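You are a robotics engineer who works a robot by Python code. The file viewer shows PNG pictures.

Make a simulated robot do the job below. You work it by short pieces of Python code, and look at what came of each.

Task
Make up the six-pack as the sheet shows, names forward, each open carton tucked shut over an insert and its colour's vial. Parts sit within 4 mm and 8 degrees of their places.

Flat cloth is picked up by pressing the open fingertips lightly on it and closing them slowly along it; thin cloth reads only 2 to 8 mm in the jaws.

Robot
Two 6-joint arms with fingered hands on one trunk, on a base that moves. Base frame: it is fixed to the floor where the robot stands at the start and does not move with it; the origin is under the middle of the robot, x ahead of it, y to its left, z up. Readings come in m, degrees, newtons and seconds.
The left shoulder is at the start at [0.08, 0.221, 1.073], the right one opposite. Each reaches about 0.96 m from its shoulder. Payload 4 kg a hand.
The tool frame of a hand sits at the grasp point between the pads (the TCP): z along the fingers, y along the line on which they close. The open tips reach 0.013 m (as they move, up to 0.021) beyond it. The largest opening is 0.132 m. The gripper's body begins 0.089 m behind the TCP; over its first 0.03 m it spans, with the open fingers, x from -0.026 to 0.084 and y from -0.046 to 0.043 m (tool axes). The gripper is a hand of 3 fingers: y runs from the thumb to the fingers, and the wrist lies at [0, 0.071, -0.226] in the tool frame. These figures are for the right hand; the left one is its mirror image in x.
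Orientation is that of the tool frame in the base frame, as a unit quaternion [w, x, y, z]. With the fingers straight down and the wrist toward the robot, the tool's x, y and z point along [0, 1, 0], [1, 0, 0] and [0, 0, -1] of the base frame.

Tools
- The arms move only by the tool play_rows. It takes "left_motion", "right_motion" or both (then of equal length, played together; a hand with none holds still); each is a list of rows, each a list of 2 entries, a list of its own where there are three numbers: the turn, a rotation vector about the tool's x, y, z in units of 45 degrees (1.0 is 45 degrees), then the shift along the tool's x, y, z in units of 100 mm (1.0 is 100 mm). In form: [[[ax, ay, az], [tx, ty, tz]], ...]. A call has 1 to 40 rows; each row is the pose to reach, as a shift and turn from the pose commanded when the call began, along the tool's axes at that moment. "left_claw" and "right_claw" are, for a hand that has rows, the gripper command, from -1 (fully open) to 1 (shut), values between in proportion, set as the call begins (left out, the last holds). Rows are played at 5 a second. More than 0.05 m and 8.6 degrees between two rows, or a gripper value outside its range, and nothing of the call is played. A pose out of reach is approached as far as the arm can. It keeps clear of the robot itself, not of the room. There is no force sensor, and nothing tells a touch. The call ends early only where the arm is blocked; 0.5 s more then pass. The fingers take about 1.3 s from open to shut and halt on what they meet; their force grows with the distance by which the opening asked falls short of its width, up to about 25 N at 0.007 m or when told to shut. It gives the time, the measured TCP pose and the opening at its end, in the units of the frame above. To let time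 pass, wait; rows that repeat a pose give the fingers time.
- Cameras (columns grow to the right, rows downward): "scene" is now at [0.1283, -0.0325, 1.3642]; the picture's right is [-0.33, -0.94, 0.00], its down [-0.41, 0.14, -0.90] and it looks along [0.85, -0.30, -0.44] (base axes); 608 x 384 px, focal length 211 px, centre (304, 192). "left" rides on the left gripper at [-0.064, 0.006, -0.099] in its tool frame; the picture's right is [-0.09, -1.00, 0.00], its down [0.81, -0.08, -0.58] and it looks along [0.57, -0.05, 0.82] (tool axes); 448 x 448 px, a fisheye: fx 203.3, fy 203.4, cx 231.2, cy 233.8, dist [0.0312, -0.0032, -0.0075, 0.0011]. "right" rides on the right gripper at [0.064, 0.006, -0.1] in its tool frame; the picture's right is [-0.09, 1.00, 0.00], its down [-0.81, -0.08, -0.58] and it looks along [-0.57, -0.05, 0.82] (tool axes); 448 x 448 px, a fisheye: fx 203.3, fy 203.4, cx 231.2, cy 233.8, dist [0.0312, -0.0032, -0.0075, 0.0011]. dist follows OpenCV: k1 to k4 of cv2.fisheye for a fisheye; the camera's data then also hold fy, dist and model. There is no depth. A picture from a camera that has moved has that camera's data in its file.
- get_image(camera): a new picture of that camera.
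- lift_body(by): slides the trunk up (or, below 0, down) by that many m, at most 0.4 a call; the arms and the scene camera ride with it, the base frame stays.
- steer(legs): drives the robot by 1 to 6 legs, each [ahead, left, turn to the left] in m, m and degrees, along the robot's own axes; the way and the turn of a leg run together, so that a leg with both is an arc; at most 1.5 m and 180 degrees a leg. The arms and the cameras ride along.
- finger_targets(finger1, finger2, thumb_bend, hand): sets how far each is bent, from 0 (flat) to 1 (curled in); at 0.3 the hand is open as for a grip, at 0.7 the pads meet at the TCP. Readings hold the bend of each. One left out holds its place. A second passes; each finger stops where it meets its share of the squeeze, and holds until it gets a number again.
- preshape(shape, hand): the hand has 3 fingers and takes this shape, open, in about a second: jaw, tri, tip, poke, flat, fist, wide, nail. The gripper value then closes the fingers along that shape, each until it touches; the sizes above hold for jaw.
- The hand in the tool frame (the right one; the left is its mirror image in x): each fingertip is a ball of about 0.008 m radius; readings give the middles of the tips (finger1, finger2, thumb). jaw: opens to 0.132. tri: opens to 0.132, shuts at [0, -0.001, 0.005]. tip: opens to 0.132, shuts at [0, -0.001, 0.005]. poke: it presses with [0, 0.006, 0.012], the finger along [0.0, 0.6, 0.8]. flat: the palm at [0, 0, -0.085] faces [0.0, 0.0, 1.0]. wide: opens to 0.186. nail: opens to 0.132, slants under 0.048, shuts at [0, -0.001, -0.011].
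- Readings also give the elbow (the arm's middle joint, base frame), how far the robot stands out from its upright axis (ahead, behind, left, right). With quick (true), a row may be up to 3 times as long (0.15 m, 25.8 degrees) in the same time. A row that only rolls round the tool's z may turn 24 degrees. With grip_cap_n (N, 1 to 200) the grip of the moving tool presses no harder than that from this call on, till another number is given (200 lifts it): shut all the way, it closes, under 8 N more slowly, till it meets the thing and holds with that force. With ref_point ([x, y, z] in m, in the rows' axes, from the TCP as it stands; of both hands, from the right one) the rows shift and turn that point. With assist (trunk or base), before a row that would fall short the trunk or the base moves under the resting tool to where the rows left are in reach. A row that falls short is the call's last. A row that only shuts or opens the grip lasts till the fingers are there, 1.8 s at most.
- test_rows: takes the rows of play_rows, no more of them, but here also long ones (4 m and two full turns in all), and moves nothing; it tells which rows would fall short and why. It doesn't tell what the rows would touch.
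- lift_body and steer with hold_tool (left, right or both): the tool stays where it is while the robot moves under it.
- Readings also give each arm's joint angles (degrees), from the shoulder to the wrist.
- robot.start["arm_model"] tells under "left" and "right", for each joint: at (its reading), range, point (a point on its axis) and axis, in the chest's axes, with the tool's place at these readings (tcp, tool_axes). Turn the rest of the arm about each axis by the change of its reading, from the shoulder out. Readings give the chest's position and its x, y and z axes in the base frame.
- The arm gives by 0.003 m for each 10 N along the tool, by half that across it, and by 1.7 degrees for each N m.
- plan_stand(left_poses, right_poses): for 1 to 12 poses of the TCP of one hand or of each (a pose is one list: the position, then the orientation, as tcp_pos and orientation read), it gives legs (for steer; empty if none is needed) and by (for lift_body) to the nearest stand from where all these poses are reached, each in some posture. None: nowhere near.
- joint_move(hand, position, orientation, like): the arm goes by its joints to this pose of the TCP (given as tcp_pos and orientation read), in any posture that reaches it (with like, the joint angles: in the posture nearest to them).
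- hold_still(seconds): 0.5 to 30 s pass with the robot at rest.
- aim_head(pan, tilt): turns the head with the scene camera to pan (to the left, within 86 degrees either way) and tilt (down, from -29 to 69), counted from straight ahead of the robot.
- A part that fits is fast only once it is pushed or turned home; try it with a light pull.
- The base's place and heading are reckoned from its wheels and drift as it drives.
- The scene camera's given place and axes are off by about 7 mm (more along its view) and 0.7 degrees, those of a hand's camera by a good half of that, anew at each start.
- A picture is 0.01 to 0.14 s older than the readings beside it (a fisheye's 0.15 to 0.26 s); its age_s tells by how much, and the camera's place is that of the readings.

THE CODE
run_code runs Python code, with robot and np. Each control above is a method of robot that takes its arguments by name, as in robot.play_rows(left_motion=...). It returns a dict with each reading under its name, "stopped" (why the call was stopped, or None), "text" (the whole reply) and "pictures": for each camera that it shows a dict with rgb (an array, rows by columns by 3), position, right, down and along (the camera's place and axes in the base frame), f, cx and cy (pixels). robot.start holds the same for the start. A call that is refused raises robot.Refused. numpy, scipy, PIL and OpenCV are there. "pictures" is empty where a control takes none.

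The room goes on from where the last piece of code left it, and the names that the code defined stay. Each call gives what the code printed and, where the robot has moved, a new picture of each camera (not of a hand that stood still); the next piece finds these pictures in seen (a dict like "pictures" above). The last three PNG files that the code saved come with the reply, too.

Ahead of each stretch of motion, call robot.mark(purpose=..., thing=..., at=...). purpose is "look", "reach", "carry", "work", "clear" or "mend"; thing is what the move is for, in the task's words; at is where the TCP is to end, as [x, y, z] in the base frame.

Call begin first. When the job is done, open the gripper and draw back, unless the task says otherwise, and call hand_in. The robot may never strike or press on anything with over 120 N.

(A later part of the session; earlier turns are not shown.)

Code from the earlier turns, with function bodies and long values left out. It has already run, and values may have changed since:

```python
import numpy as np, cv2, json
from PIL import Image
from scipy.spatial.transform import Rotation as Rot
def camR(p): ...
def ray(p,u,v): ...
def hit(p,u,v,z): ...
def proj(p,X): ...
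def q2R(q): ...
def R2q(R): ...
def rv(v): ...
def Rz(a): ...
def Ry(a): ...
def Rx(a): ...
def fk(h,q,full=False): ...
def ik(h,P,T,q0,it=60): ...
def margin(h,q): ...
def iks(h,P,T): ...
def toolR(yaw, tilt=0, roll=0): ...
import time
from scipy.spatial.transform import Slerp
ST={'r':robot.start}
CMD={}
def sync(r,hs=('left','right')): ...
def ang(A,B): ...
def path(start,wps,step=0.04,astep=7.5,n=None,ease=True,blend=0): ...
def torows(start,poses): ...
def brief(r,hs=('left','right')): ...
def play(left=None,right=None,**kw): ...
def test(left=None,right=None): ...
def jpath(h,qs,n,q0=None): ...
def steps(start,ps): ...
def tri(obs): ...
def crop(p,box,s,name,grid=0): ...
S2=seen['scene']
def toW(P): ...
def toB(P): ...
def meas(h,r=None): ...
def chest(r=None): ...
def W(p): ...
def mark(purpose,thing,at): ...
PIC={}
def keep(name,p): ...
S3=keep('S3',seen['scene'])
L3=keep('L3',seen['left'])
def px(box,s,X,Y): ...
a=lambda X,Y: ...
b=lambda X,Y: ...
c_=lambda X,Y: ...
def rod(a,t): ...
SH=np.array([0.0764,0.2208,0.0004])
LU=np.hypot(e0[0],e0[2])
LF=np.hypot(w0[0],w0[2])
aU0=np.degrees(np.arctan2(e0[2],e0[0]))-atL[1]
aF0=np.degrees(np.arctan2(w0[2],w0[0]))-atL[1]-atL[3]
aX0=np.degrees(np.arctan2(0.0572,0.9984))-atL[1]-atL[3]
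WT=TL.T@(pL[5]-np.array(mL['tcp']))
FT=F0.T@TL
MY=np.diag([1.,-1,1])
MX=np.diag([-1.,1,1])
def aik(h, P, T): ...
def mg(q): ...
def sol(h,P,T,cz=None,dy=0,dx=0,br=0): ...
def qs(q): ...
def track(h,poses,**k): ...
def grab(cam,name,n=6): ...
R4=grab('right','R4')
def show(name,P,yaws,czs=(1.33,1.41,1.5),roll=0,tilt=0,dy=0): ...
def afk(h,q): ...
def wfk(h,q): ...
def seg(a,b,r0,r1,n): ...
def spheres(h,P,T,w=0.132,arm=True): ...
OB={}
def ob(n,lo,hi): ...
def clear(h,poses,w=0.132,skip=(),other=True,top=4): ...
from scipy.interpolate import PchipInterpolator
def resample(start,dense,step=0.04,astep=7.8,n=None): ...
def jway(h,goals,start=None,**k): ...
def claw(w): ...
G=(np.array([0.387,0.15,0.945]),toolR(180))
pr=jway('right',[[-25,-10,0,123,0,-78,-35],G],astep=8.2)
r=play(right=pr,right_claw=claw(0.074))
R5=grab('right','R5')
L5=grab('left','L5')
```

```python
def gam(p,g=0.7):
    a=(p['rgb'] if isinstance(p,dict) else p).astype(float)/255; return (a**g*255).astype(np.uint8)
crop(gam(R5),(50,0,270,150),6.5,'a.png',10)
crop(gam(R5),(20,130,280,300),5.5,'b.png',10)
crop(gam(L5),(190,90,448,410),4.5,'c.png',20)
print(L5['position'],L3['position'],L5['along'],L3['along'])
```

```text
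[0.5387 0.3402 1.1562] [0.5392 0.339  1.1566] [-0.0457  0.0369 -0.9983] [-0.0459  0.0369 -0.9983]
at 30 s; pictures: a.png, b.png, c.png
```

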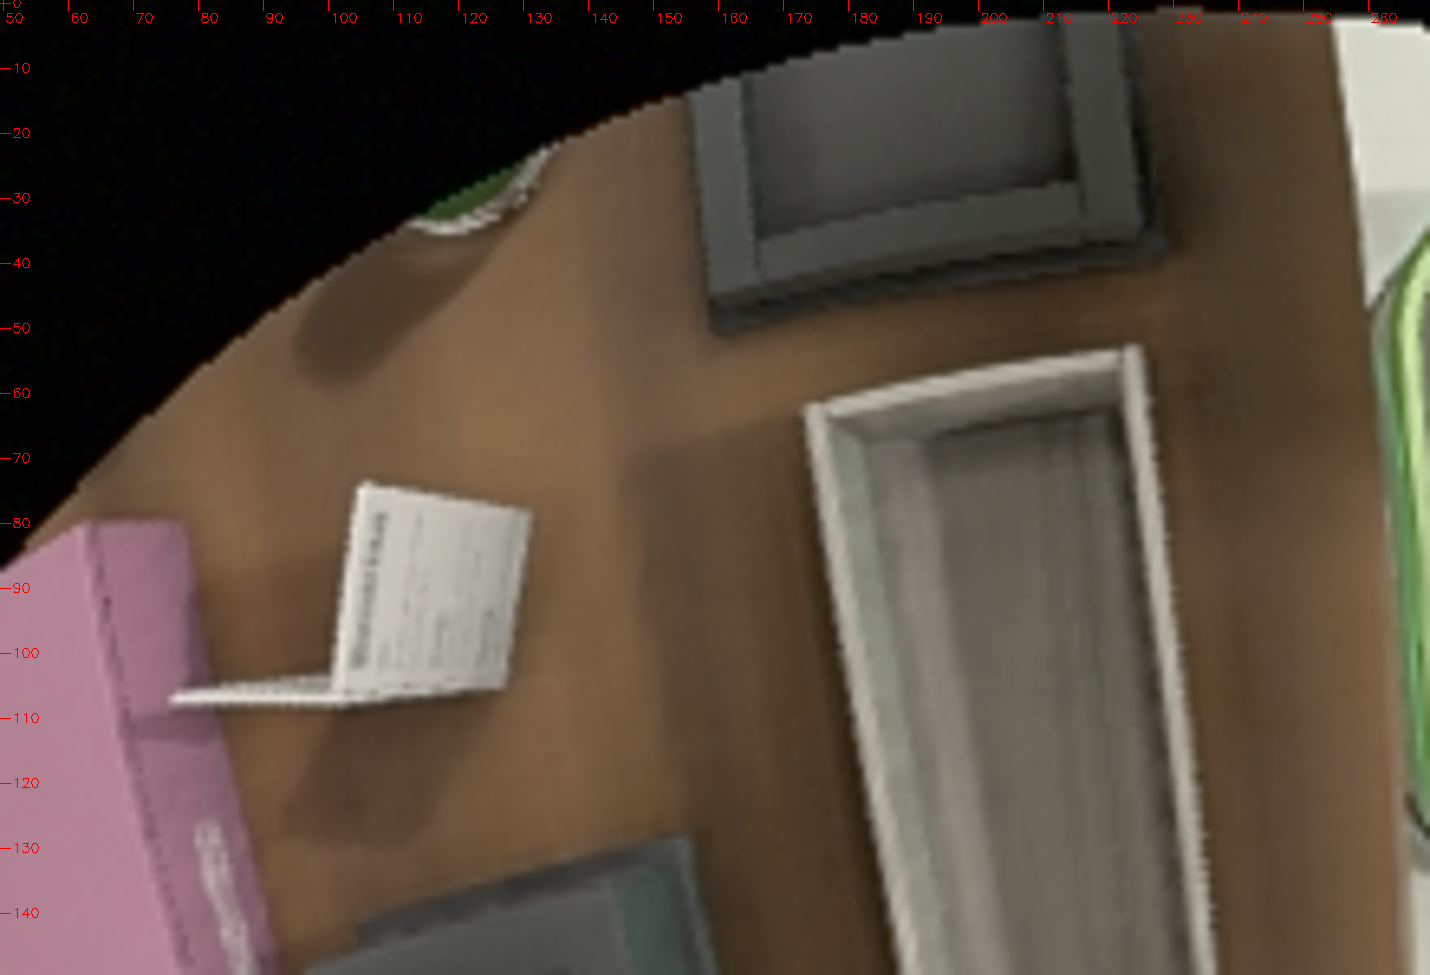

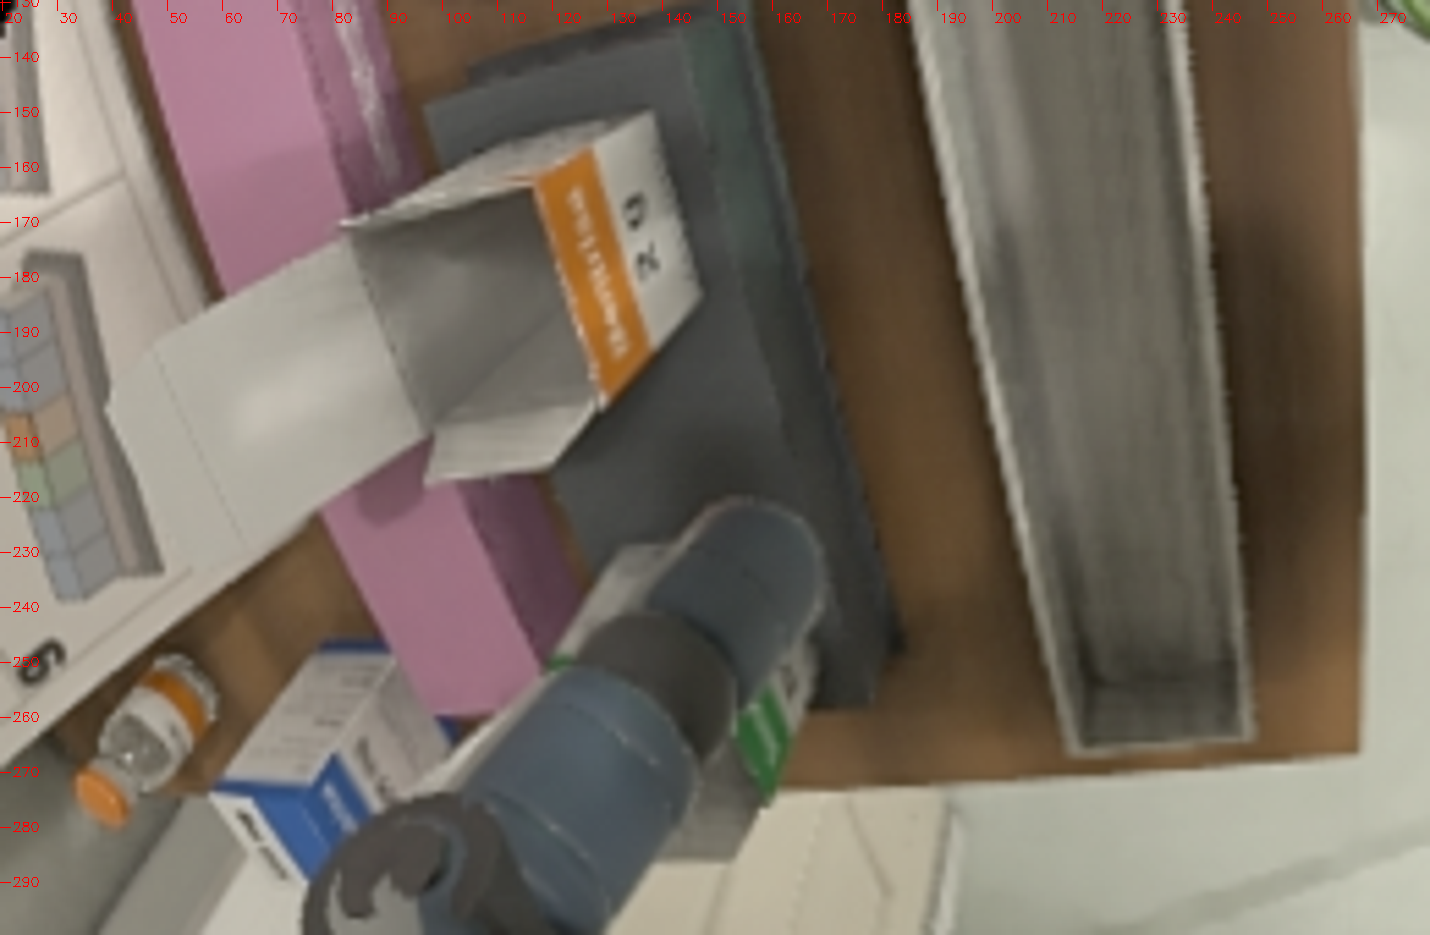

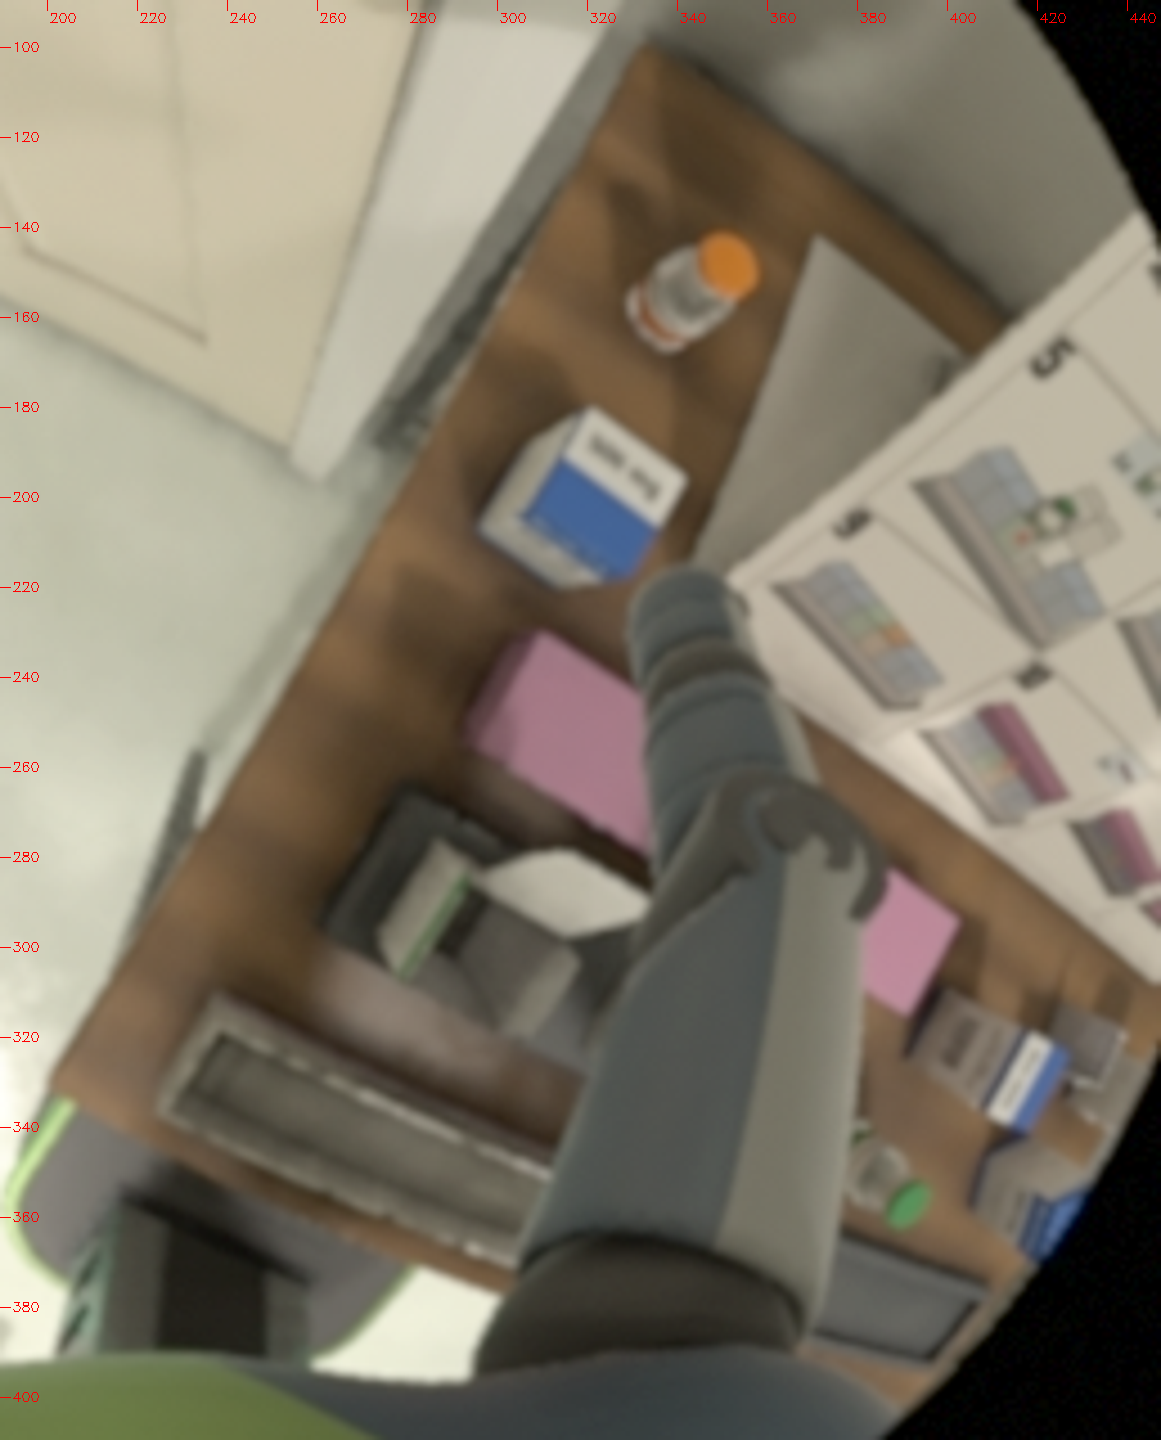

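```python
from scipy.optimize import least_squares
for n,c_n in dict(S3='scene',L3='left',R3='right').items(): PIC[n]['cam']=c_n
PAR={}; PRI={}
def par(n,v,s=1.0):
    if n not in PAR: PAR[n]=float(v)
    PRI[n]=(float(v),s)
for cam,(st,sr) in dict(right=(0.004,0.008),left=(0.004,0.008),scene=(0.008,0.014)).items():
    for k in range(3): par(f'{cam}.t{k}',0,st); par(f'{cam}.r{k}',0,sr)
par('tz',0.81,0.05)
BOX={}
def box(n,x,y,yaw,dims,z0=lambda p:p['tz']):
    par(n+'.x',x,0.05);par(n+'.y',y,0.05);par(n+'.a',np.radians(yaw),0.3); BOX[n]=(dims,z0)
def dims(n,d,w,h): par(n+'.d',d,0.02);par(n+'.w',w,0.02);par(n+'.h',h,0.02)
dims('table',0.53,0.59,0.025); box('table',0.6,0.025,0,'table',lambda p:p['tz']-p['table.h'])
dims('tray',0.048,0.24,0.028); box('tray',0.39,0.165,0,'tray')
dims('nest',0.066,0.258,0.01); box('nest',0.403,-0.114,0,'nest')
dims('lid',0.048,0.243,0.03); box('lid',0.567,0.14,0,'lid')
dims('c',0.04,0.038,0.068)
box('b1',0.62,0.27,0,'c');box('b2',0.55,-0.045,90,'c');box('b3',0.49,-0.16,-45,'c');box('b4',0.575,-0.215,0,'c')
par('hz',0.012,0.02); box('orange',0.485,0.145,0,'c',lambda p:p['tz']+p['hz']); box('green',0.485,0.245,0,'c',lambda p:p['tz']+p['hz'])
FUN={}
def free(n,X):
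    for k in range(3): par(f'{n}.{k}',X[k],0.1)
    FUN[n]=lambda p,n=n:np.array([p[f'{n}.{k}'] for k in range(3)])
def point(n,p=None):
    p=p or PAR
    if n in FUN: return FUN[n](p)
    b,c=n.split('.'); d,z0=BOX[b]; a=p[b+'.a']
    lx=p[d+'.d']/2*(1 if c[0]=='B' else -1); ly=p[d+'.w']/2*(1 if c[1]=='L' else -1)
    return np.array([p[b+'.x']+np.cos(a)*lx-np.sin(a)*ly,p[b+'.y']+np.sin(a)*lx+np.cos(a)*ly,z0(p)+(p[d+'.h'] if c[2]=='T' else 0)])
def cal(v,p=None):
    p=p or PAR; q=PIC[v] if isinstance(v,str) else v; cam=q['cam']; R=camR(q)
    t=np.array([p[f'{cam}.t{k}'] for k in range(3)]); r=np.array([p[f'{cam}.r{k}'] for k in range(3)])
    if isinstance(v,str) and v+'.t0' in p:
        t=t+[p[f'{v}.t{k}'] for k in range(3)]; r=r+[p[f'{v}.r{k}'] for k in range(3)]
    n=np.linalg.norm(r); R2_=R@rod(r/n,n) if n>1e-12 else R
    o=dict(q); o['position']=q['position']+R@t; o['right'],o['down'],o['along']=R2_.T
    return o
OBS={}
def obs(v,org,s,sig=0.6,**kw):
    for k in range(3): par(f'{v}.t{k}',0,0.0007); par(f'{v}.r{k}',0,0.003)
    for n,(X,Y) in kw.items(): OBS.setdefault(v,{})[n.replace('_','.')]=(*px(org,s,X,Y),sig)
def ba(only=None,verbose=True):
    names=[n for n in PAR if only is None or only(n)]; x0=np.array([PAR[n] for n in names])
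    m=np.array([PRI[n][0] for n in names]); sg=np.array([PRI[n][1] for n in names])
    def res(x,det=False):
        p=dict(PAR); p.update(zip(names,x)); out=[]; D={}
        pts={n:point(n,p) for n in set(n for o in OBS.values() for n in o)}
        for v,o in OBS.items():
            if not o: continue
            U=np.array(list(o.values())); e=proj(cal(v,p),[pts[n] for n in o])-U[:,:2]; D[v]=dict(zip(o,e))
            z=e/U[:,2:3]; nz=np.linalg.norm(z,axis=1,keepdims=True)+1e-9
            out.append((z*np.sqrt(2*4*(np.sqrt(1+nz**2/4)-1))/nz).ravel())
        return D if det else np.r_[np.concatenate(out),(x-m)/sg]
    s=least_squares(res,x0,x_scale=np.minimum(sg,0.005),method='lm',max_nfev=4000); PAR.update(zip(names,s.x))
    global SD; SD=dict(zip(names,np.sqrt(np.diag(np.linalg.pinv(s.jac.T@s.jac)))))
    if verbose:
        for v,d in res(s.x,True).items():
            print(v,'rms %.2f'%np.sqrt(np.mean(np.square(list(d.values())))),{n:np.round(e,1).tolist() for n,e in d.items() if np.linalg.norm(e)>1.3})
def rep(*pre):
    for b in pre:
        print(b,' '.join('%s=%.1f(%.1f)'%((n[len(b)+1:],)+tuple(np.array([PAR[n],SD.get(n,0)])*(57.3 if n.split('.')[-1][0] in 'ar' else 1000))) for n in PAR if n==b or n.startswith(b+'.')))
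free('sheetBL',[0.625,0.215,0.82]); free('ocap',[0.72,0.26,0.875]); free('gcap',[0.475,-0.025,0.875])
obs('S3',(205,115),7,table_FLT=(100,990),table_FRT=(1170,992),table_BLT=(253,280),table_BRT=(1050,275),tray_BLT=(174,834),tray_BRT=(607,831),tray_FLT=(163,912),tray_FRT=(609,910),
  nest_BRT=(1098,817),nest_BLT=(648,819),nest_FLB=(645,935),lid_BRT=(657,573),lid_FRT=(658,637),b1_BLT=(218,456),b1_BRT=(281,456),b2_BRT=(724,575),b2_FRT=(790,573),b2_BLT=(726,632),b2_FLT=(793,632),
  b4_BLT=(987,540),b4_BRT=(1052,540),b3_FLT=(922,675),b3_FRT=(968,720),b3_BRT=(1021,678),b3_BLT=(975,636),sheetBL=(368,545),ocap=(284,360),gcap=(732,716))
obs('R4',(0,220),5.5,lid_BRT=(937,311),lid_FRT=(937,543),lid_BLT=(226,311),lid_FLT=(214,462),lid_BRB=(986,355),lid_FRB=(982,538),b2_BRT=(1095,401),b2_FRT=(1335,371),b2_BLT=(1118,640),b2_FLT=(1369,612),
  b1_BRT=(197,72),b1_BRB=(338,152),b1_FRB=(310,265),b1_FLT=(105,190),b1_BLT=(135,72),sheetBL=(402,222),orange_FRT=(392,850),orange_BRT=(385,663),orange_BLT=(280,637),gcap=(1153,930))
obs('R5',(50,0),6.5,tray_BRT=(804,403),tray_FRT=(1142,344),lid_FRT=(84,521),lid_FRB=(183,521),nest_BLT=(712,303),nest_FLT=(1147,228),nest_BLB=(714,337),nest_FLB=(1168,258))
obs('R5',(20,130),5.5,tray_BLT=(1068,757),tray_FLT=(1254,740),table_FLT=(1360,750),lid_BLT=(430,715),orange_FRT=(533,178),orange_FLT=(604,410),orange_BLT=(424,436),orange_BRT=(345,238),ocap=(100,798),b1_BRT=(215,788),b1_BRB=(322,642),b1_FRB=(385,642))
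obs('L5',(190,90),4.5,0.8,table_FLT=(50,1085),table_BLT=(645,40),b1_BLT=(592,407),b1_BRT=(689,478),b1_FLT=(522,508),b1_FLB=(478,528),lid_BLT=(540,630),lid_BRT=(959,922),lid_FRT=(908,1016),lid_FLT=(478,735),tray_BLT=(215,1022),tray_FLT=(160,1112),ocap=(729,263),gcap=(909,1203),b2_BRT=(1030,1030),b2_BLT=(988,1110))
obs('R3',(0,120),4.5,0.8,table_BRT=(440,80),table_FRT=(1068,1040),nest_BRT=(868,922),nest_FRT=(972,1025),lid_BRT=(260,900),b2_BRT=(278,940),b2_BLT=(333,1017),sheetBL=(122,953))
t0=time.time(); ba(); print(time.time()-t0)
rep('right','left','scene','tz','table','tray','nest','lid','c','b1','b2','b3','b4','orange','hz','ocap','gcap')
```

```text
S3 rms 0.32 {}
R4 rms 0.58 {'lid.BRT': [0.8, 1.5], 'lid.FLT': [-1.5, -0.6], 'lid.BRB': [-0.3, -1.6]}
R5 rms 0.99 {'nest.BLB': [2.3, -1.7], 'nest.FLB': [-2.0, -0.8], 'b1.FRB': [4.4, -0.5]}
L5 rms 0.60 {'b1.BRT': [-1.2, -0.4], 'b1.FLT': [1.7, -0.6], 'lid.FLT': [-0.3, 1.5]}
R3 rms 0.69 {'nest.BRT': [0.6, -1.2], 'nest.FRT': [-0.5, 2.0]}
4.1568944454193115
right t0=4.7(1.6) r0=-0.2(0.2) t1=-3.7(1.1) r1=0.6(0.2) t2=-0.2(2.5) r2=0.5(0.2)
left t0=2.0(2.2) r0=-0.2(0.3) t1=-0.7(2.7) r1=-0.3(0.3) t2=1.7(2.3) r2=0.2(0.3)
scene t0=8.8(5.4) r0=-0.0(0.4) t1=-1.8(5.2) r1=0.4(0.4) t2=9.7(4.2) r2=-0.2(0.3)
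tz =817.5(3.0)
table d=521.7(3.5) w=593.5(3.1) h=25.0(20.0) x=599.5(2.0) y=14.4(1.7) a=-0.1(0.2)
tray d=45.6(0.7) w=241.8(1.9) h=29.2(1.4) x=394.9(1.6) y=153.8(1.8) a=1.0(0.3)
nest d=66.5(1.0) w=262.7(1.9) h=11.2(1.8) x=403.8(1.7) y=-122.2(1.8) a=0.2(0.4)
lid d=45.1(0.7) w=242.9(1.7) h=28.2(0.8) x=568.5(1.5) y=127.9(1.6) a=-0.5(0.3)
c d=38.7(0.4) w=38.5(0.4) h=65.5(0.9)
b1 x=634.9(1.8) y=261.7(2.0) a=-3.1(0.9)
b2 x=548.2(1.5) y=-55.5(1.6) a=93.5(0.6)
b3 x=499.4(2.4) y=-176.5(2.3) a=-51.3(2.8)
b4 x=573.2(3.0) y=-215.2(3.4) a=-0.1(5.9)
orange x=491.1(1.4) y=130.0(1.5) a=0.2(0.6)
hz =6.6(0.9)
ocap 0=736.8(2.9) 1=254.9(2.1) 2=875.0(3.2)
gcap 0=477.3(1.6) 1=-38.5(1.7) 2=875.1(3.3)
at 30 s; pictures: none, as the robot has not moved
```

```python
def overlay(v,box_,s,name,lines=(),circles=(),g=0.7,grid=0,pts=()):
    p=cal(v); im=crop(gam(p,g),box_,s,None,grid).copy()
    f=lambda U:np.round(((U-np.array(box_[:2])+.5)*s-.5)*16).astype(np.int32)
    for A,B,*col in lines:
        U=f(proj(p,np.linspace(A,B,12))); cv2.polylines(im,[U],False,col[0] if col else (0,255,255),1,cv2.LINE_AA,4)
    for Cc,rr in circles:
        d=Cc-p['position']; d/=np.linalg.norm(d); u=np.cross(d,[.3,.5,.8]); u/=np.linalg.norm(u); w=np.cross(d,u)
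        U=f(proj(p,[Cc+rr*(u*np.cos(t)+w*np.sin(t)) for t in np.linspace(0,6.283,40)])); cv2.polylines(im,[U],True,(255,255,0),1,cv2.LINE_AA,4)
    for X in pts:
        U=f(proj(p,X))[0]; cv2.circle(im,tuple(int(x) for x in U),40,(255,0,0),1,cv2.LINE_AA,4)
    if name: Image.fromarray(im).save(name)
    return im
def bl(b,col=(0,255,255),top=False):
    E=[('FLT','FRT'),('FRT','BRT'),('BRT','BLT'),('BLT','FLT')]
    if not top: E+=[(a[:2]+'B',c[:2]+'B') for a,c in E]+[(c+'T',c+'B') for c in('FL','FR','BL','BR')]
    return [(point(b+'.'+a),point(b+'.'+c),col) for a,c in E]
# nominal mounts
MOUNT={}
for h,v in(('right','R5'),('left','L5')):
    P,T=PIC[v]['tool']; MOUNT[h]=(T.T@(PIC[v]['position']-P),T.T@camR(PIC[v])); print(h,MOUNT[h])
def toolof(v):
    q=PIC[v]; t,R=MOUNT[q['cam']]; T=camR(q)@R.T; P=q['position']-T@t
    return P,T
PIC['R5']['tips']=np.array(ST['r']['right_fingertips']); PIC['L5']['tips']=np.array(ST['r']['left_fingertips']); PIC['R4']['tips']=np.array(robot.start['right_fingertips'])
def tipc(v): P,T=toolof(v); return [(P+T@t,0.008) for t in PIC[v]['tips']]
im=[overlay('R5',(120,180,340,270),6,None,circles=tipc('R5')),overlay('R4',(90,180,370,270),1320/280,None,circles=tipc('R4')),overlay('L5',(85,170,365,270),1320/280,None,circles=tipc('L5'))]
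Image.fromarray(np.vstack([i[:,:1319] for i in im])).save('a.png')
```

```text
right (array([ 0.0651,  0.0045, -0.0992]), array([[-0.0919, -0.8159, -0.5708],
       [ 0.9957, -0.0761, -0.0517],
       [-0.0012, -0.5732,  0.8194]]))
left (array([-0.0633,  0.0061, -0.0998]), array([[-0.0935,  0.8144,  0.5728],
       [-0.9956, -0.0783, -0.0512],
       [ 0.0032, -0.575 ,  0.8181]]))
at 30 s; pictures: a.png
```

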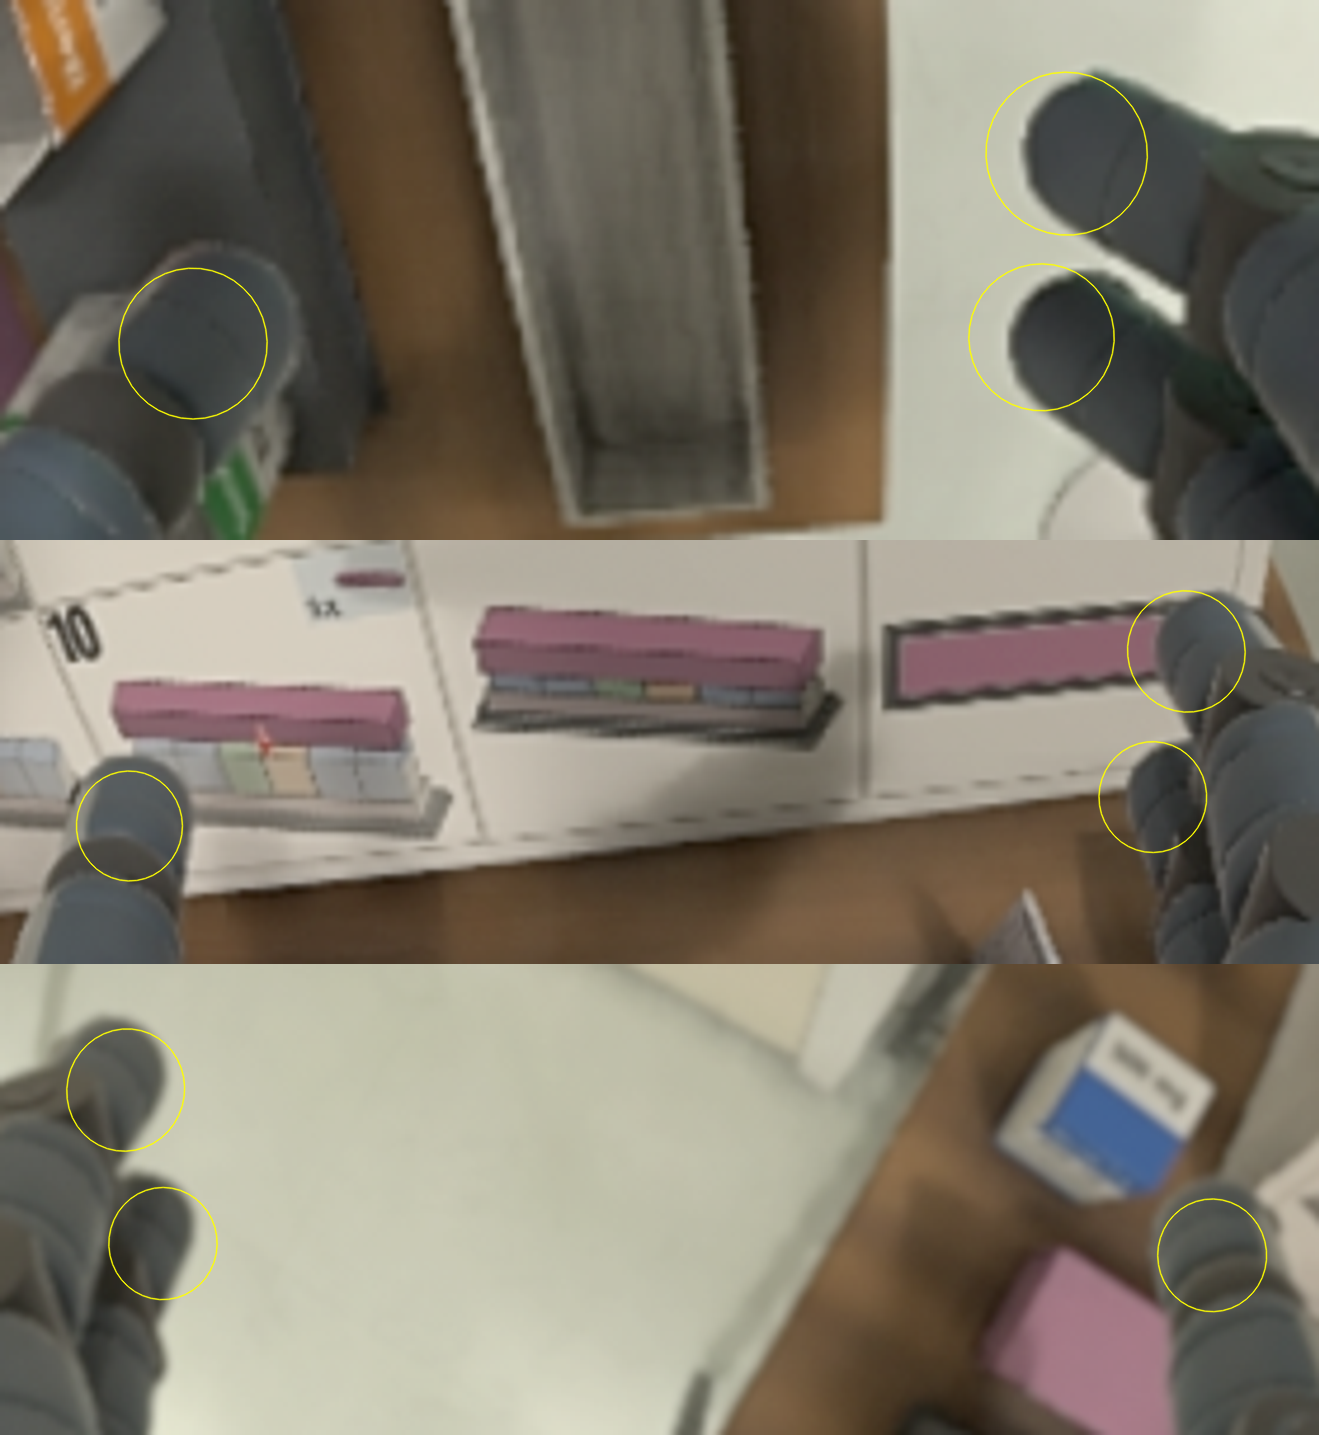

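```python
Rm=np.array([[-0.0927,-0.8152,-0.5718],[0.9957,-0.0772,-0.0514],[-0.0022,-0.5741,0.8188]]); u,_,vt=np.linalg.svd(Rm); Rm=u@vt
MOUNT={'right':(np.array([0.0642,0.0058,-0.0996]),Rm),'left':(np.array([-0.0638,0.006,-0.0994]),MX@Rm@np.diag([-1.,1,1]))}
print(MOUNT['left'][1])
def tipobs(v,org,s,L,sig=1.5):
    for i,XY in enumerate(L):
        if XY is None: continue
        def f(p,v=v,i=i):
            q=PIC[v]; R=camR(q); t=np.array([p[f'{v}.t{k}'] for k in range(3)]); r=np.array([p[f'{v}.r{k}'] for k in range(3)])
            n=np.linalg.norm(r); R2_=R@rod(r/n,n) if n>1e-12 else R
            mt,mR=MOUNT[q['cam']]; return q['position']+R@t+R2_@mR.T@(q['tips'][i]-mt)
        FUN[f'tip{v}{i}']=f; obs(v,org,s,sig,**{f'tip{v}{i}':XY})
tipobs('R5',(120,180),6,[(1101,152),(1078,342),(222,322)])
tipobs('R4',(90,180),1320/280,[(1213,647-540),(1180,794-540),(133,812-540)])
tipobs('L5',(85,170),1320/280,[(108,1075-964),(141,1227-964),(1207,1240-964)])
for v,n in(('R5','b1.FRB'),('R5','nest.BLB'),('R5','nest.FLB')): OBS[v].pop(n)
ba(); rep('right','left','scene','tz','table','tray','nest','lid','c','b1','b2','b3','b4','orange','hz','ocap','gcap')
```

```text
[[-0.0927  0.8152  0.5718]
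 [-0.9957 -0.0772 -0.0514]
 [ 0.0022 -0.5741  0.8188]]
S3 rms 0.34 {}
R4 rms 0.61 {'lid.BRT': [0.8, 1.4], 'lid.FLT': [-1.5, -0.6], 'lid.BRB': [-0.2, -1.7], 'tipR42': [0.5, 1.4]}
R5 rms 0.60 {'tipR51': [-0.7, -1.5], 'tipR52': [-1.6, 2.3]}
L5 rms 0.61 {'b1.BRT': [-1.4, -0.3], 'b1.FLT': [1.5, -0.8], 'lid.FLT': [-0.2, 1.5], 'tray.BLT': [1.1, -0.8]}
R3 rms 0.63 {'nest.FRT': [-1.1, 1.4]}
right t0=1.1(0.6) r0=-0.3(0.2) t1=-4.1(0.5) r1=0.5(0.2) t2=1.9(0.8) r2=0.3(0.1)
left t0=3.5(1.1) r0=0.1(0.3) t1=2.3(0.8) r1=-0.2(0.3) t2=3.9(0.9) r2=0.0(0.2)
scene t0=5.4(5.2) r0=0.0(0.4) t1=-2.6(5.2) r1=0.5(0.4) t2=18.3(2.9) r2=-0.3(0.3)
tz =819.0(1.6)
table d=516.5(2.6) w=588.0(2.0) h=25.0(20.0) x=600.9(1.5) y=15.4(1.0) a=0.0(0.2)
tray d=44.9(0.6) w=238.5(1.4) h=29.0(1.4) x=398.0(0.8) y=153.8(0.9) a=1.1(0.2)
nest d=63.6(1.2) w=260.9(2.2) h=10.9(2.9) x=407.4(1.0) y=-120.2(1.0) a=0.3(0.4)
lid d=44.6(0.6) w=239.5(1.1) h=28.2(0.8) x=569.1(0.8) y=128.5(0.8) a=-0.3(0.2)
c d=38.4(0.4) w=37.9(0.4) h=65.1(0.8)
b1 x=633.9(1.1) y=260.9(1.0) a=-3.6(1.0)
b2 x=549.6(0.8) y=-52.4(0.8) a=93.7(0.6)
b3 x=501.8(1.9) y=-173.0(1.7) a=-51.2(2.8)
b4 x=575.1(2.7) y=-211.3(3.0) a=0.0(6.0)
orange x=492.6(0.8) y=130.2(0.7) a=0.3(0.6)
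hz =6.6(0.9)
ocap 0=735.2(2.2) 1=254.1(1.3) 2=876.4(2.1)
gcap 0=479.5(1.1) 1=-35.8(0.9) 2=875.8(2.3)
at 30 s; pictures: none, as the robot has not moved
```

```python
def intool(v,u,w,x):
    p=cal(v); P,T=toolof(v); o=T.T@(p['position']-P); d=T.T@ray(p,u,w); return o+d*(x-o[0])/d[0]
print('R5 thumb PIP disc',intool('R5',97,290,0.009),'outer',intool('R5',76,297,0.004),'DIP',intool('R5',136,252,0.0),'DIP outer',intool('R5',126,246,0.0),'base',intool('R5',132,385,0),intool('R5',99,390,0))
print('R5 f1 DIP',intool('R5',336,207,0.012),'PIP disc',intool('R5',377,251,0.012),'outer',intool('R5',396,258,0.012),'base',intool('R5',343,372,0.012),intool('R5',379,380,0.012))
print('R4 thumb DIP',intool('R4',113,250,0.0),'PIP',intool('R4',97,284,0.009),'f1 DIP',intool('R4',361,209,0.012),'PIP',intool('R4',378,250,0.012))
crop(gam(R5),(60,170,410,420),4,'a.png',20)
```

```text
R5 thumb PIP disc [ 0.009  -0.0551 -0.0486] outer [ 0.004  -0.0722 -0.0496] DIP [ 0.     -0.0518 -0.0125] DIP outer [ 0.     -0.0616 -0.006 ] base [ 0.     -0.0309 -0.0833] [ 0.     -0.0437 -0.0881]
R5 f1 DIP [ 0.012   0.0643 -0.0016] PIP disc [ 0.012   0.0669 -0.0411] outer [ 0.012   0.0742 -0.0472] base [ 0.012   0.0318 -0.0846] [ 0.012   0.0414 -0.0901]
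R4 thumb DIP [ 0.     -0.0717 -0.0081] PIP [ 0.009  -0.0584 -0.0445] f1 DIP [ 0.012   0.0794 -0.0043] PIP [ 0.012   0.0676 -0.0399]
at 30 s; pictures: a.png
```

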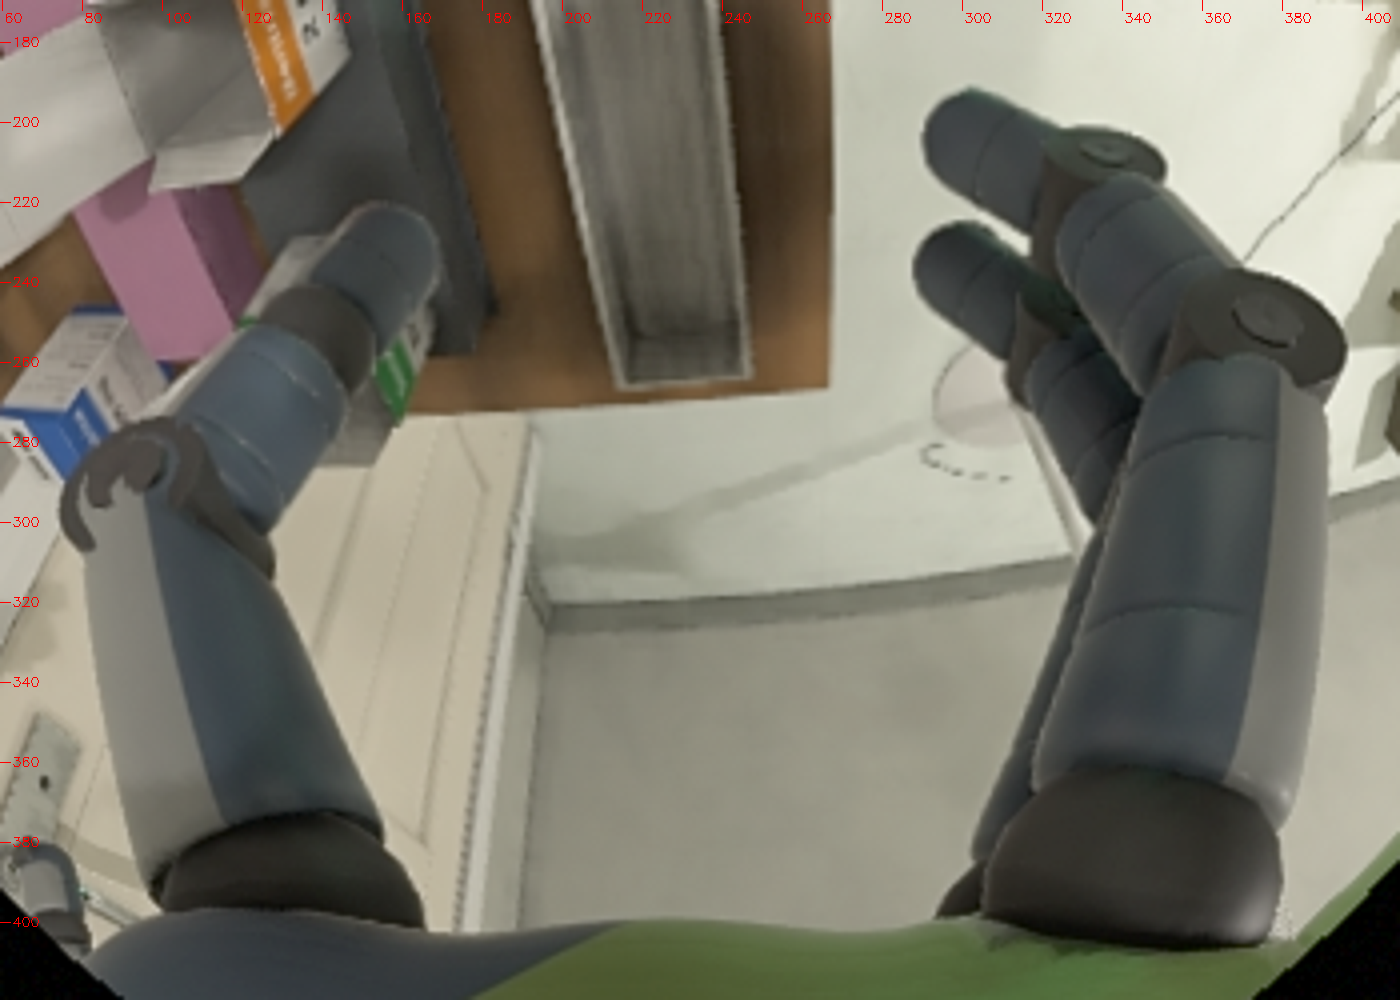

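```python
def spheres(h,P,T,w=0.132,arm=True):
    s=1 if h=='right' else -1; y=w/2+0.008; xs=[0,0.074,0.132]
    L=[];N=[]
    for x,sg,nm in((0.012,1,'f'),(-0.012,1,'f'),(0,-1,'th')):
        pip=np.interp(w,xs,[0.044,0.060,0.061] if sg>0 else [0.042,0.056,0.058]); dip=np.interp(w,xs,[0.023,0.056,0.075] if sg>0 else [0.02,0.052,0.072])
        pz=np.interp(w,xs,[-0.036,-0.044,-0.044])
        q=seg([x,sg*y,0.005],[x,sg*dip,-0.009],0.008,0.009,3)+seg([x,sg*dip,-0.009],[x,sg*pip,pz],0.009,0.011,5)+seg([x,sg*pip,pz],[x,sg*0.031,-0.088],0.011,0.012,6); L+=q; N+=[nm]*len(q)
    q=seg([0,0,-0.13],WT,0.046,0.05,5); L+=q; N+=['palm']*5
    L+=[np.r_[s*0.068,0.006,-0.11,0.02],np.r_[s*0.05,0.006,-0.14,0.02]]; N+=['cam']*2
    L=np.array(L); L[:,:3]=L[:,:3]@T.T+P
    if arm:
        q=sol(h,P,T)
        if q is not None:
            E=wfk(h,q)[2]; c,C=chest(); S_=c+C@(SH*[1,-s,1])
            L=np.vstack([L,seg(P+T@WT,E,0.045,0.06,9),seg(E,S_,0.06,0.06,8)]); N+=['fore']*9+['upper']*8
    return L,N
def obbox(b,extra=0):
    d,z0=BOX[b]; hf=np.array([PAR[d+'.d'],PAR[d+'.w'],PAR[d+'.h']+extra])/2
    OB[b]=(np.array([PAR[b+'.x'],PAR[b+'.y'],z0(PAR)+hf[2]]),Rz(np.degrees(PAR[b+'.a'])),hf)
PAR['green.x']=0.4926;PAR['green.y']=0.232
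for b in('table','tray','nest','lid','b1','b2','b3','b4'): obbox(b)
for b in('green','orange'):
    obbox(b,0.012); OB[b+'lid']=(np.array([0.519,PAR[b+'.y'],0.915]),Ry(15),np.array([0.003,0.019,0.028]))
ob('gvial',[0.465,-0.05,0.81],[0.494,-0.022,0.877]); ob('ovial',[0.721,0.24,0.81],[0.75,0.268,0.877]); ob('ins1',[0.468,0.035,0.81],[0.51,0.075,0.872]); ob('ins2',[0.545,-0.15,0.81],[0.59,-0.11,0.872])
G=(np.array([0.398,0.158,0.8425]),toolR(181))
pr=path(CMD['right'],[([0.397,0.158,0.89],G[1]),G],step=0.025,blend=1); clear('right',pr,w=0.068,top=5)
mark('reach','six-pack tray',G[0])
r=play(right=pr,right_claw=claw(0.068))
def shot(h,name,n=4):
    p=grab(h,name,n); p['tips']=np.array(ST['r'][h+'_fingertips']); return p
shot('right','R6'); overlay('R6',(60,0,400,330),4,'a.png',bl('tray')+bl('nest',top=True)+bl('orange'),tipc('R6'),grid=20)
```

```text
right rows 6 step 0.021 0.4 min margin 25 dq 3 table 10mm row5 f; tray 11mm row5 f; orange 12mm row5 th; OTHER 42mm row1 palm/fore; orangelid 46mm row5 th
t 31.6 stopped None chest [0.2793, -0.004, 1.4107]
  right [0.3967 0.1588 0.8433] err mm [-1.3  0.8  0.8] deg 0.4 w 0.067 q [-57.4, 10.7, 0.0, 89.1, -33.5, -77.5, -122.6]
at 32 s; pictures: scene, right, a.png
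```

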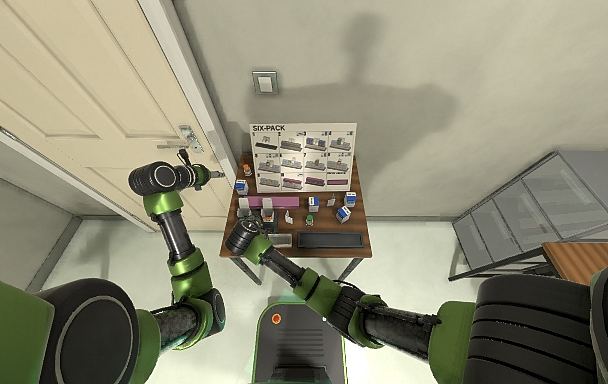

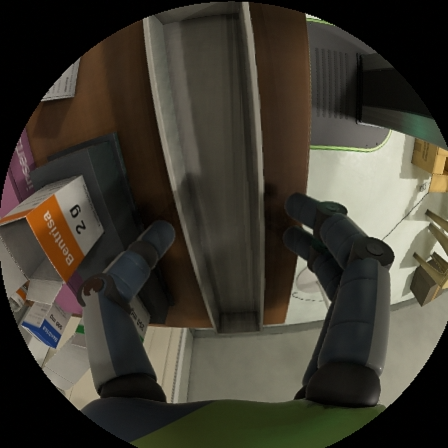

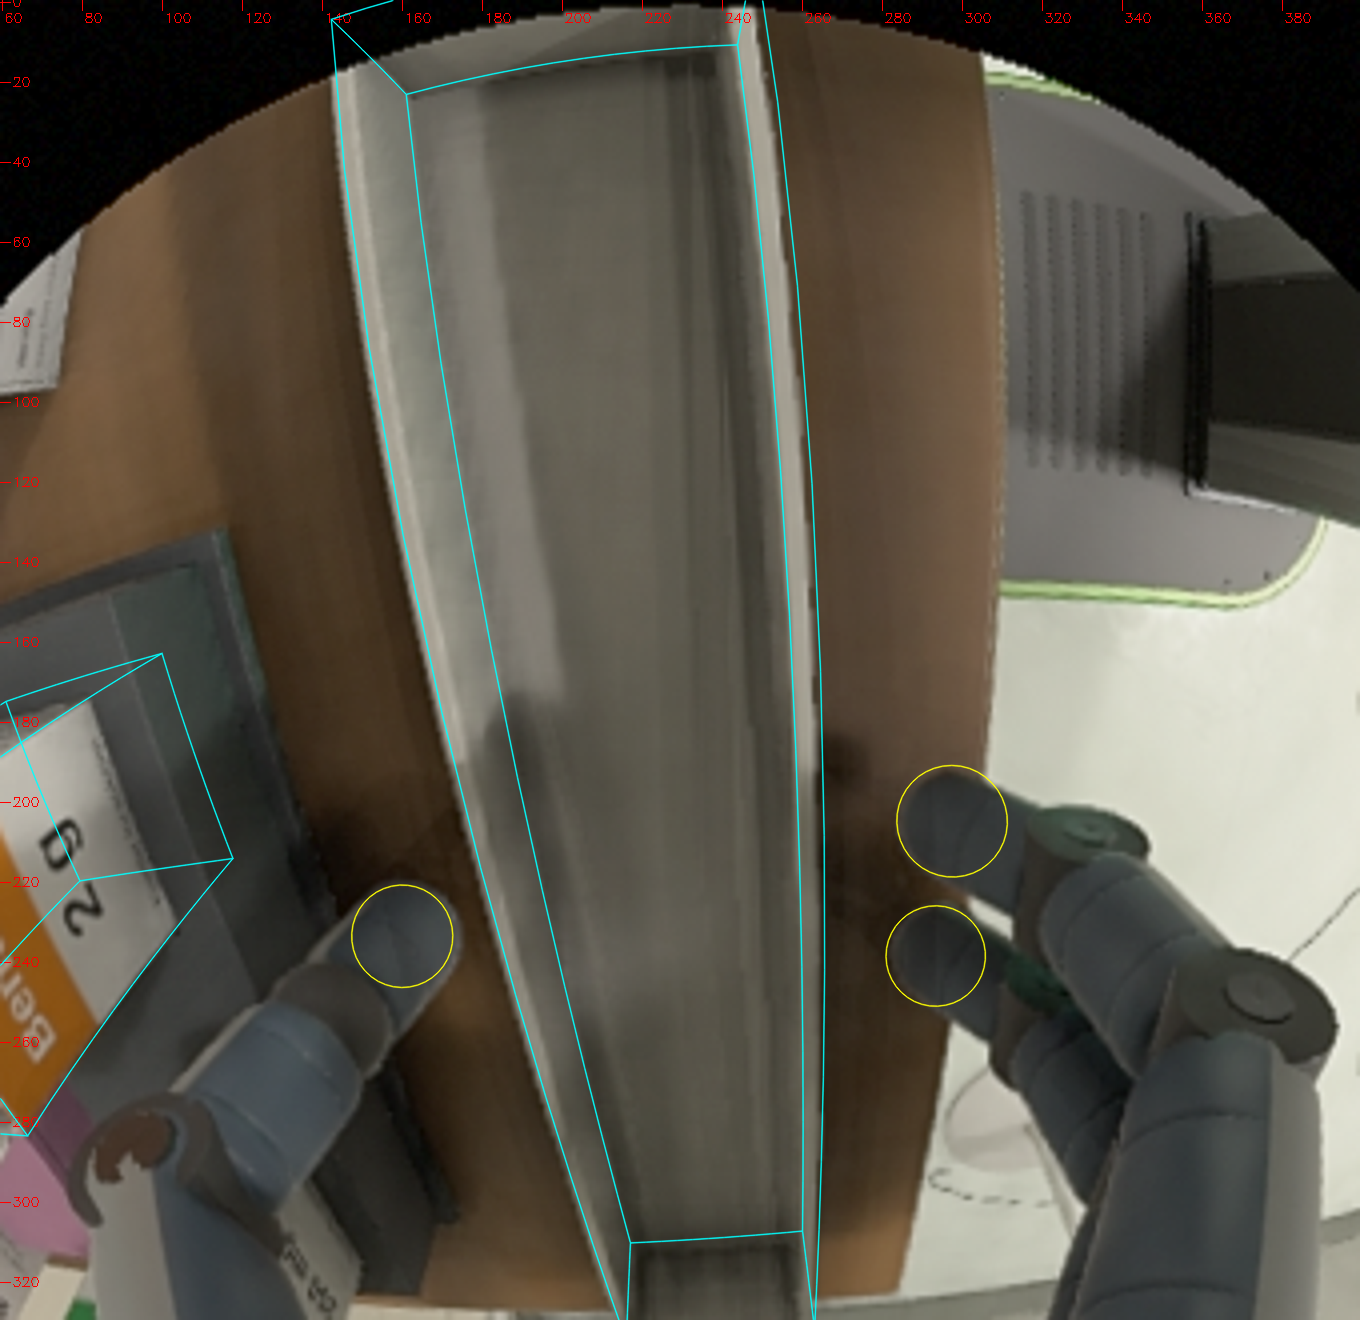

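```python
def grip(h,val,cap=None,n=1):
    kw={h+'_claw':val}
    if cap: kw['grip_cap_n']=cap
    r=play(**{h:[CMD[h]]*n},**kw); print('  tips',r[h+'_fingertips'],r[h+'_bend']); return r
mark('reach','six-pack tray',CMD['right'][0])
r=grip('right',1,10)
shot('right','R7')
if 0.038<r['right_width']<0.05:
    T=toolR(180.2); G=(np.array([0.4074,-0.1202+0.0045,0.8425+0.022]),T)
    pr=path(CMD['right'],[([0.399,0.155,0.872],CMD['right'][1]),([0.406,-0.09,0.876],T),G],step=0.03,blend=0.8); clear('right',pr,w=0.045,skip=('tray',))
    mark('carry','six-pack tray',G[0]-[0,0,0.019])
    r=play(right=pr)
    shot('right','R8'); grab('left','L8'); grab('scene','S8')
    overlay('R8',(60,0,400,400),3.6,'a.png',bl('nest',top=True),tipc('R8'),grid=20)
```

```text
t 33.2 stopped None chest [0.2794, -0.0039, 1.4107]
  right [0.3967 0.1588 0.8433] err mm [-1.3  0.8  0.8] deg 0.4 w 0.0407 q [-57.4, 10.7, 0.0, 89.1, -33.5, -77.5, -122.6]
  tips [[0.0119, 0.0293, 0.0054], [-0.0116, 0.0286, 0.005], [-0.0007, -0.0288, 0.0036]] [0.57, 0.57, 0.58]
right rows 12 step 0.028 0.1 min margin 15 dq 5 gvial 13mm row8 th; orange 14mm row1 th; ins1 20mm row5 th; nest 22mm row11 f
t 36.1 stopped None chest [0.2781, -0.0045, 1.4105]
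  right [ 0.4075 -0.117   0.8636] err mm [ 0.1 -1.3 -0.9] deg 0.2 w 0.0402 q [-22.4, -15.8, 0.0, 120.6, -15.0, -67.7, -156.9]
at 36 s; pictures: scene, right, a.png
```

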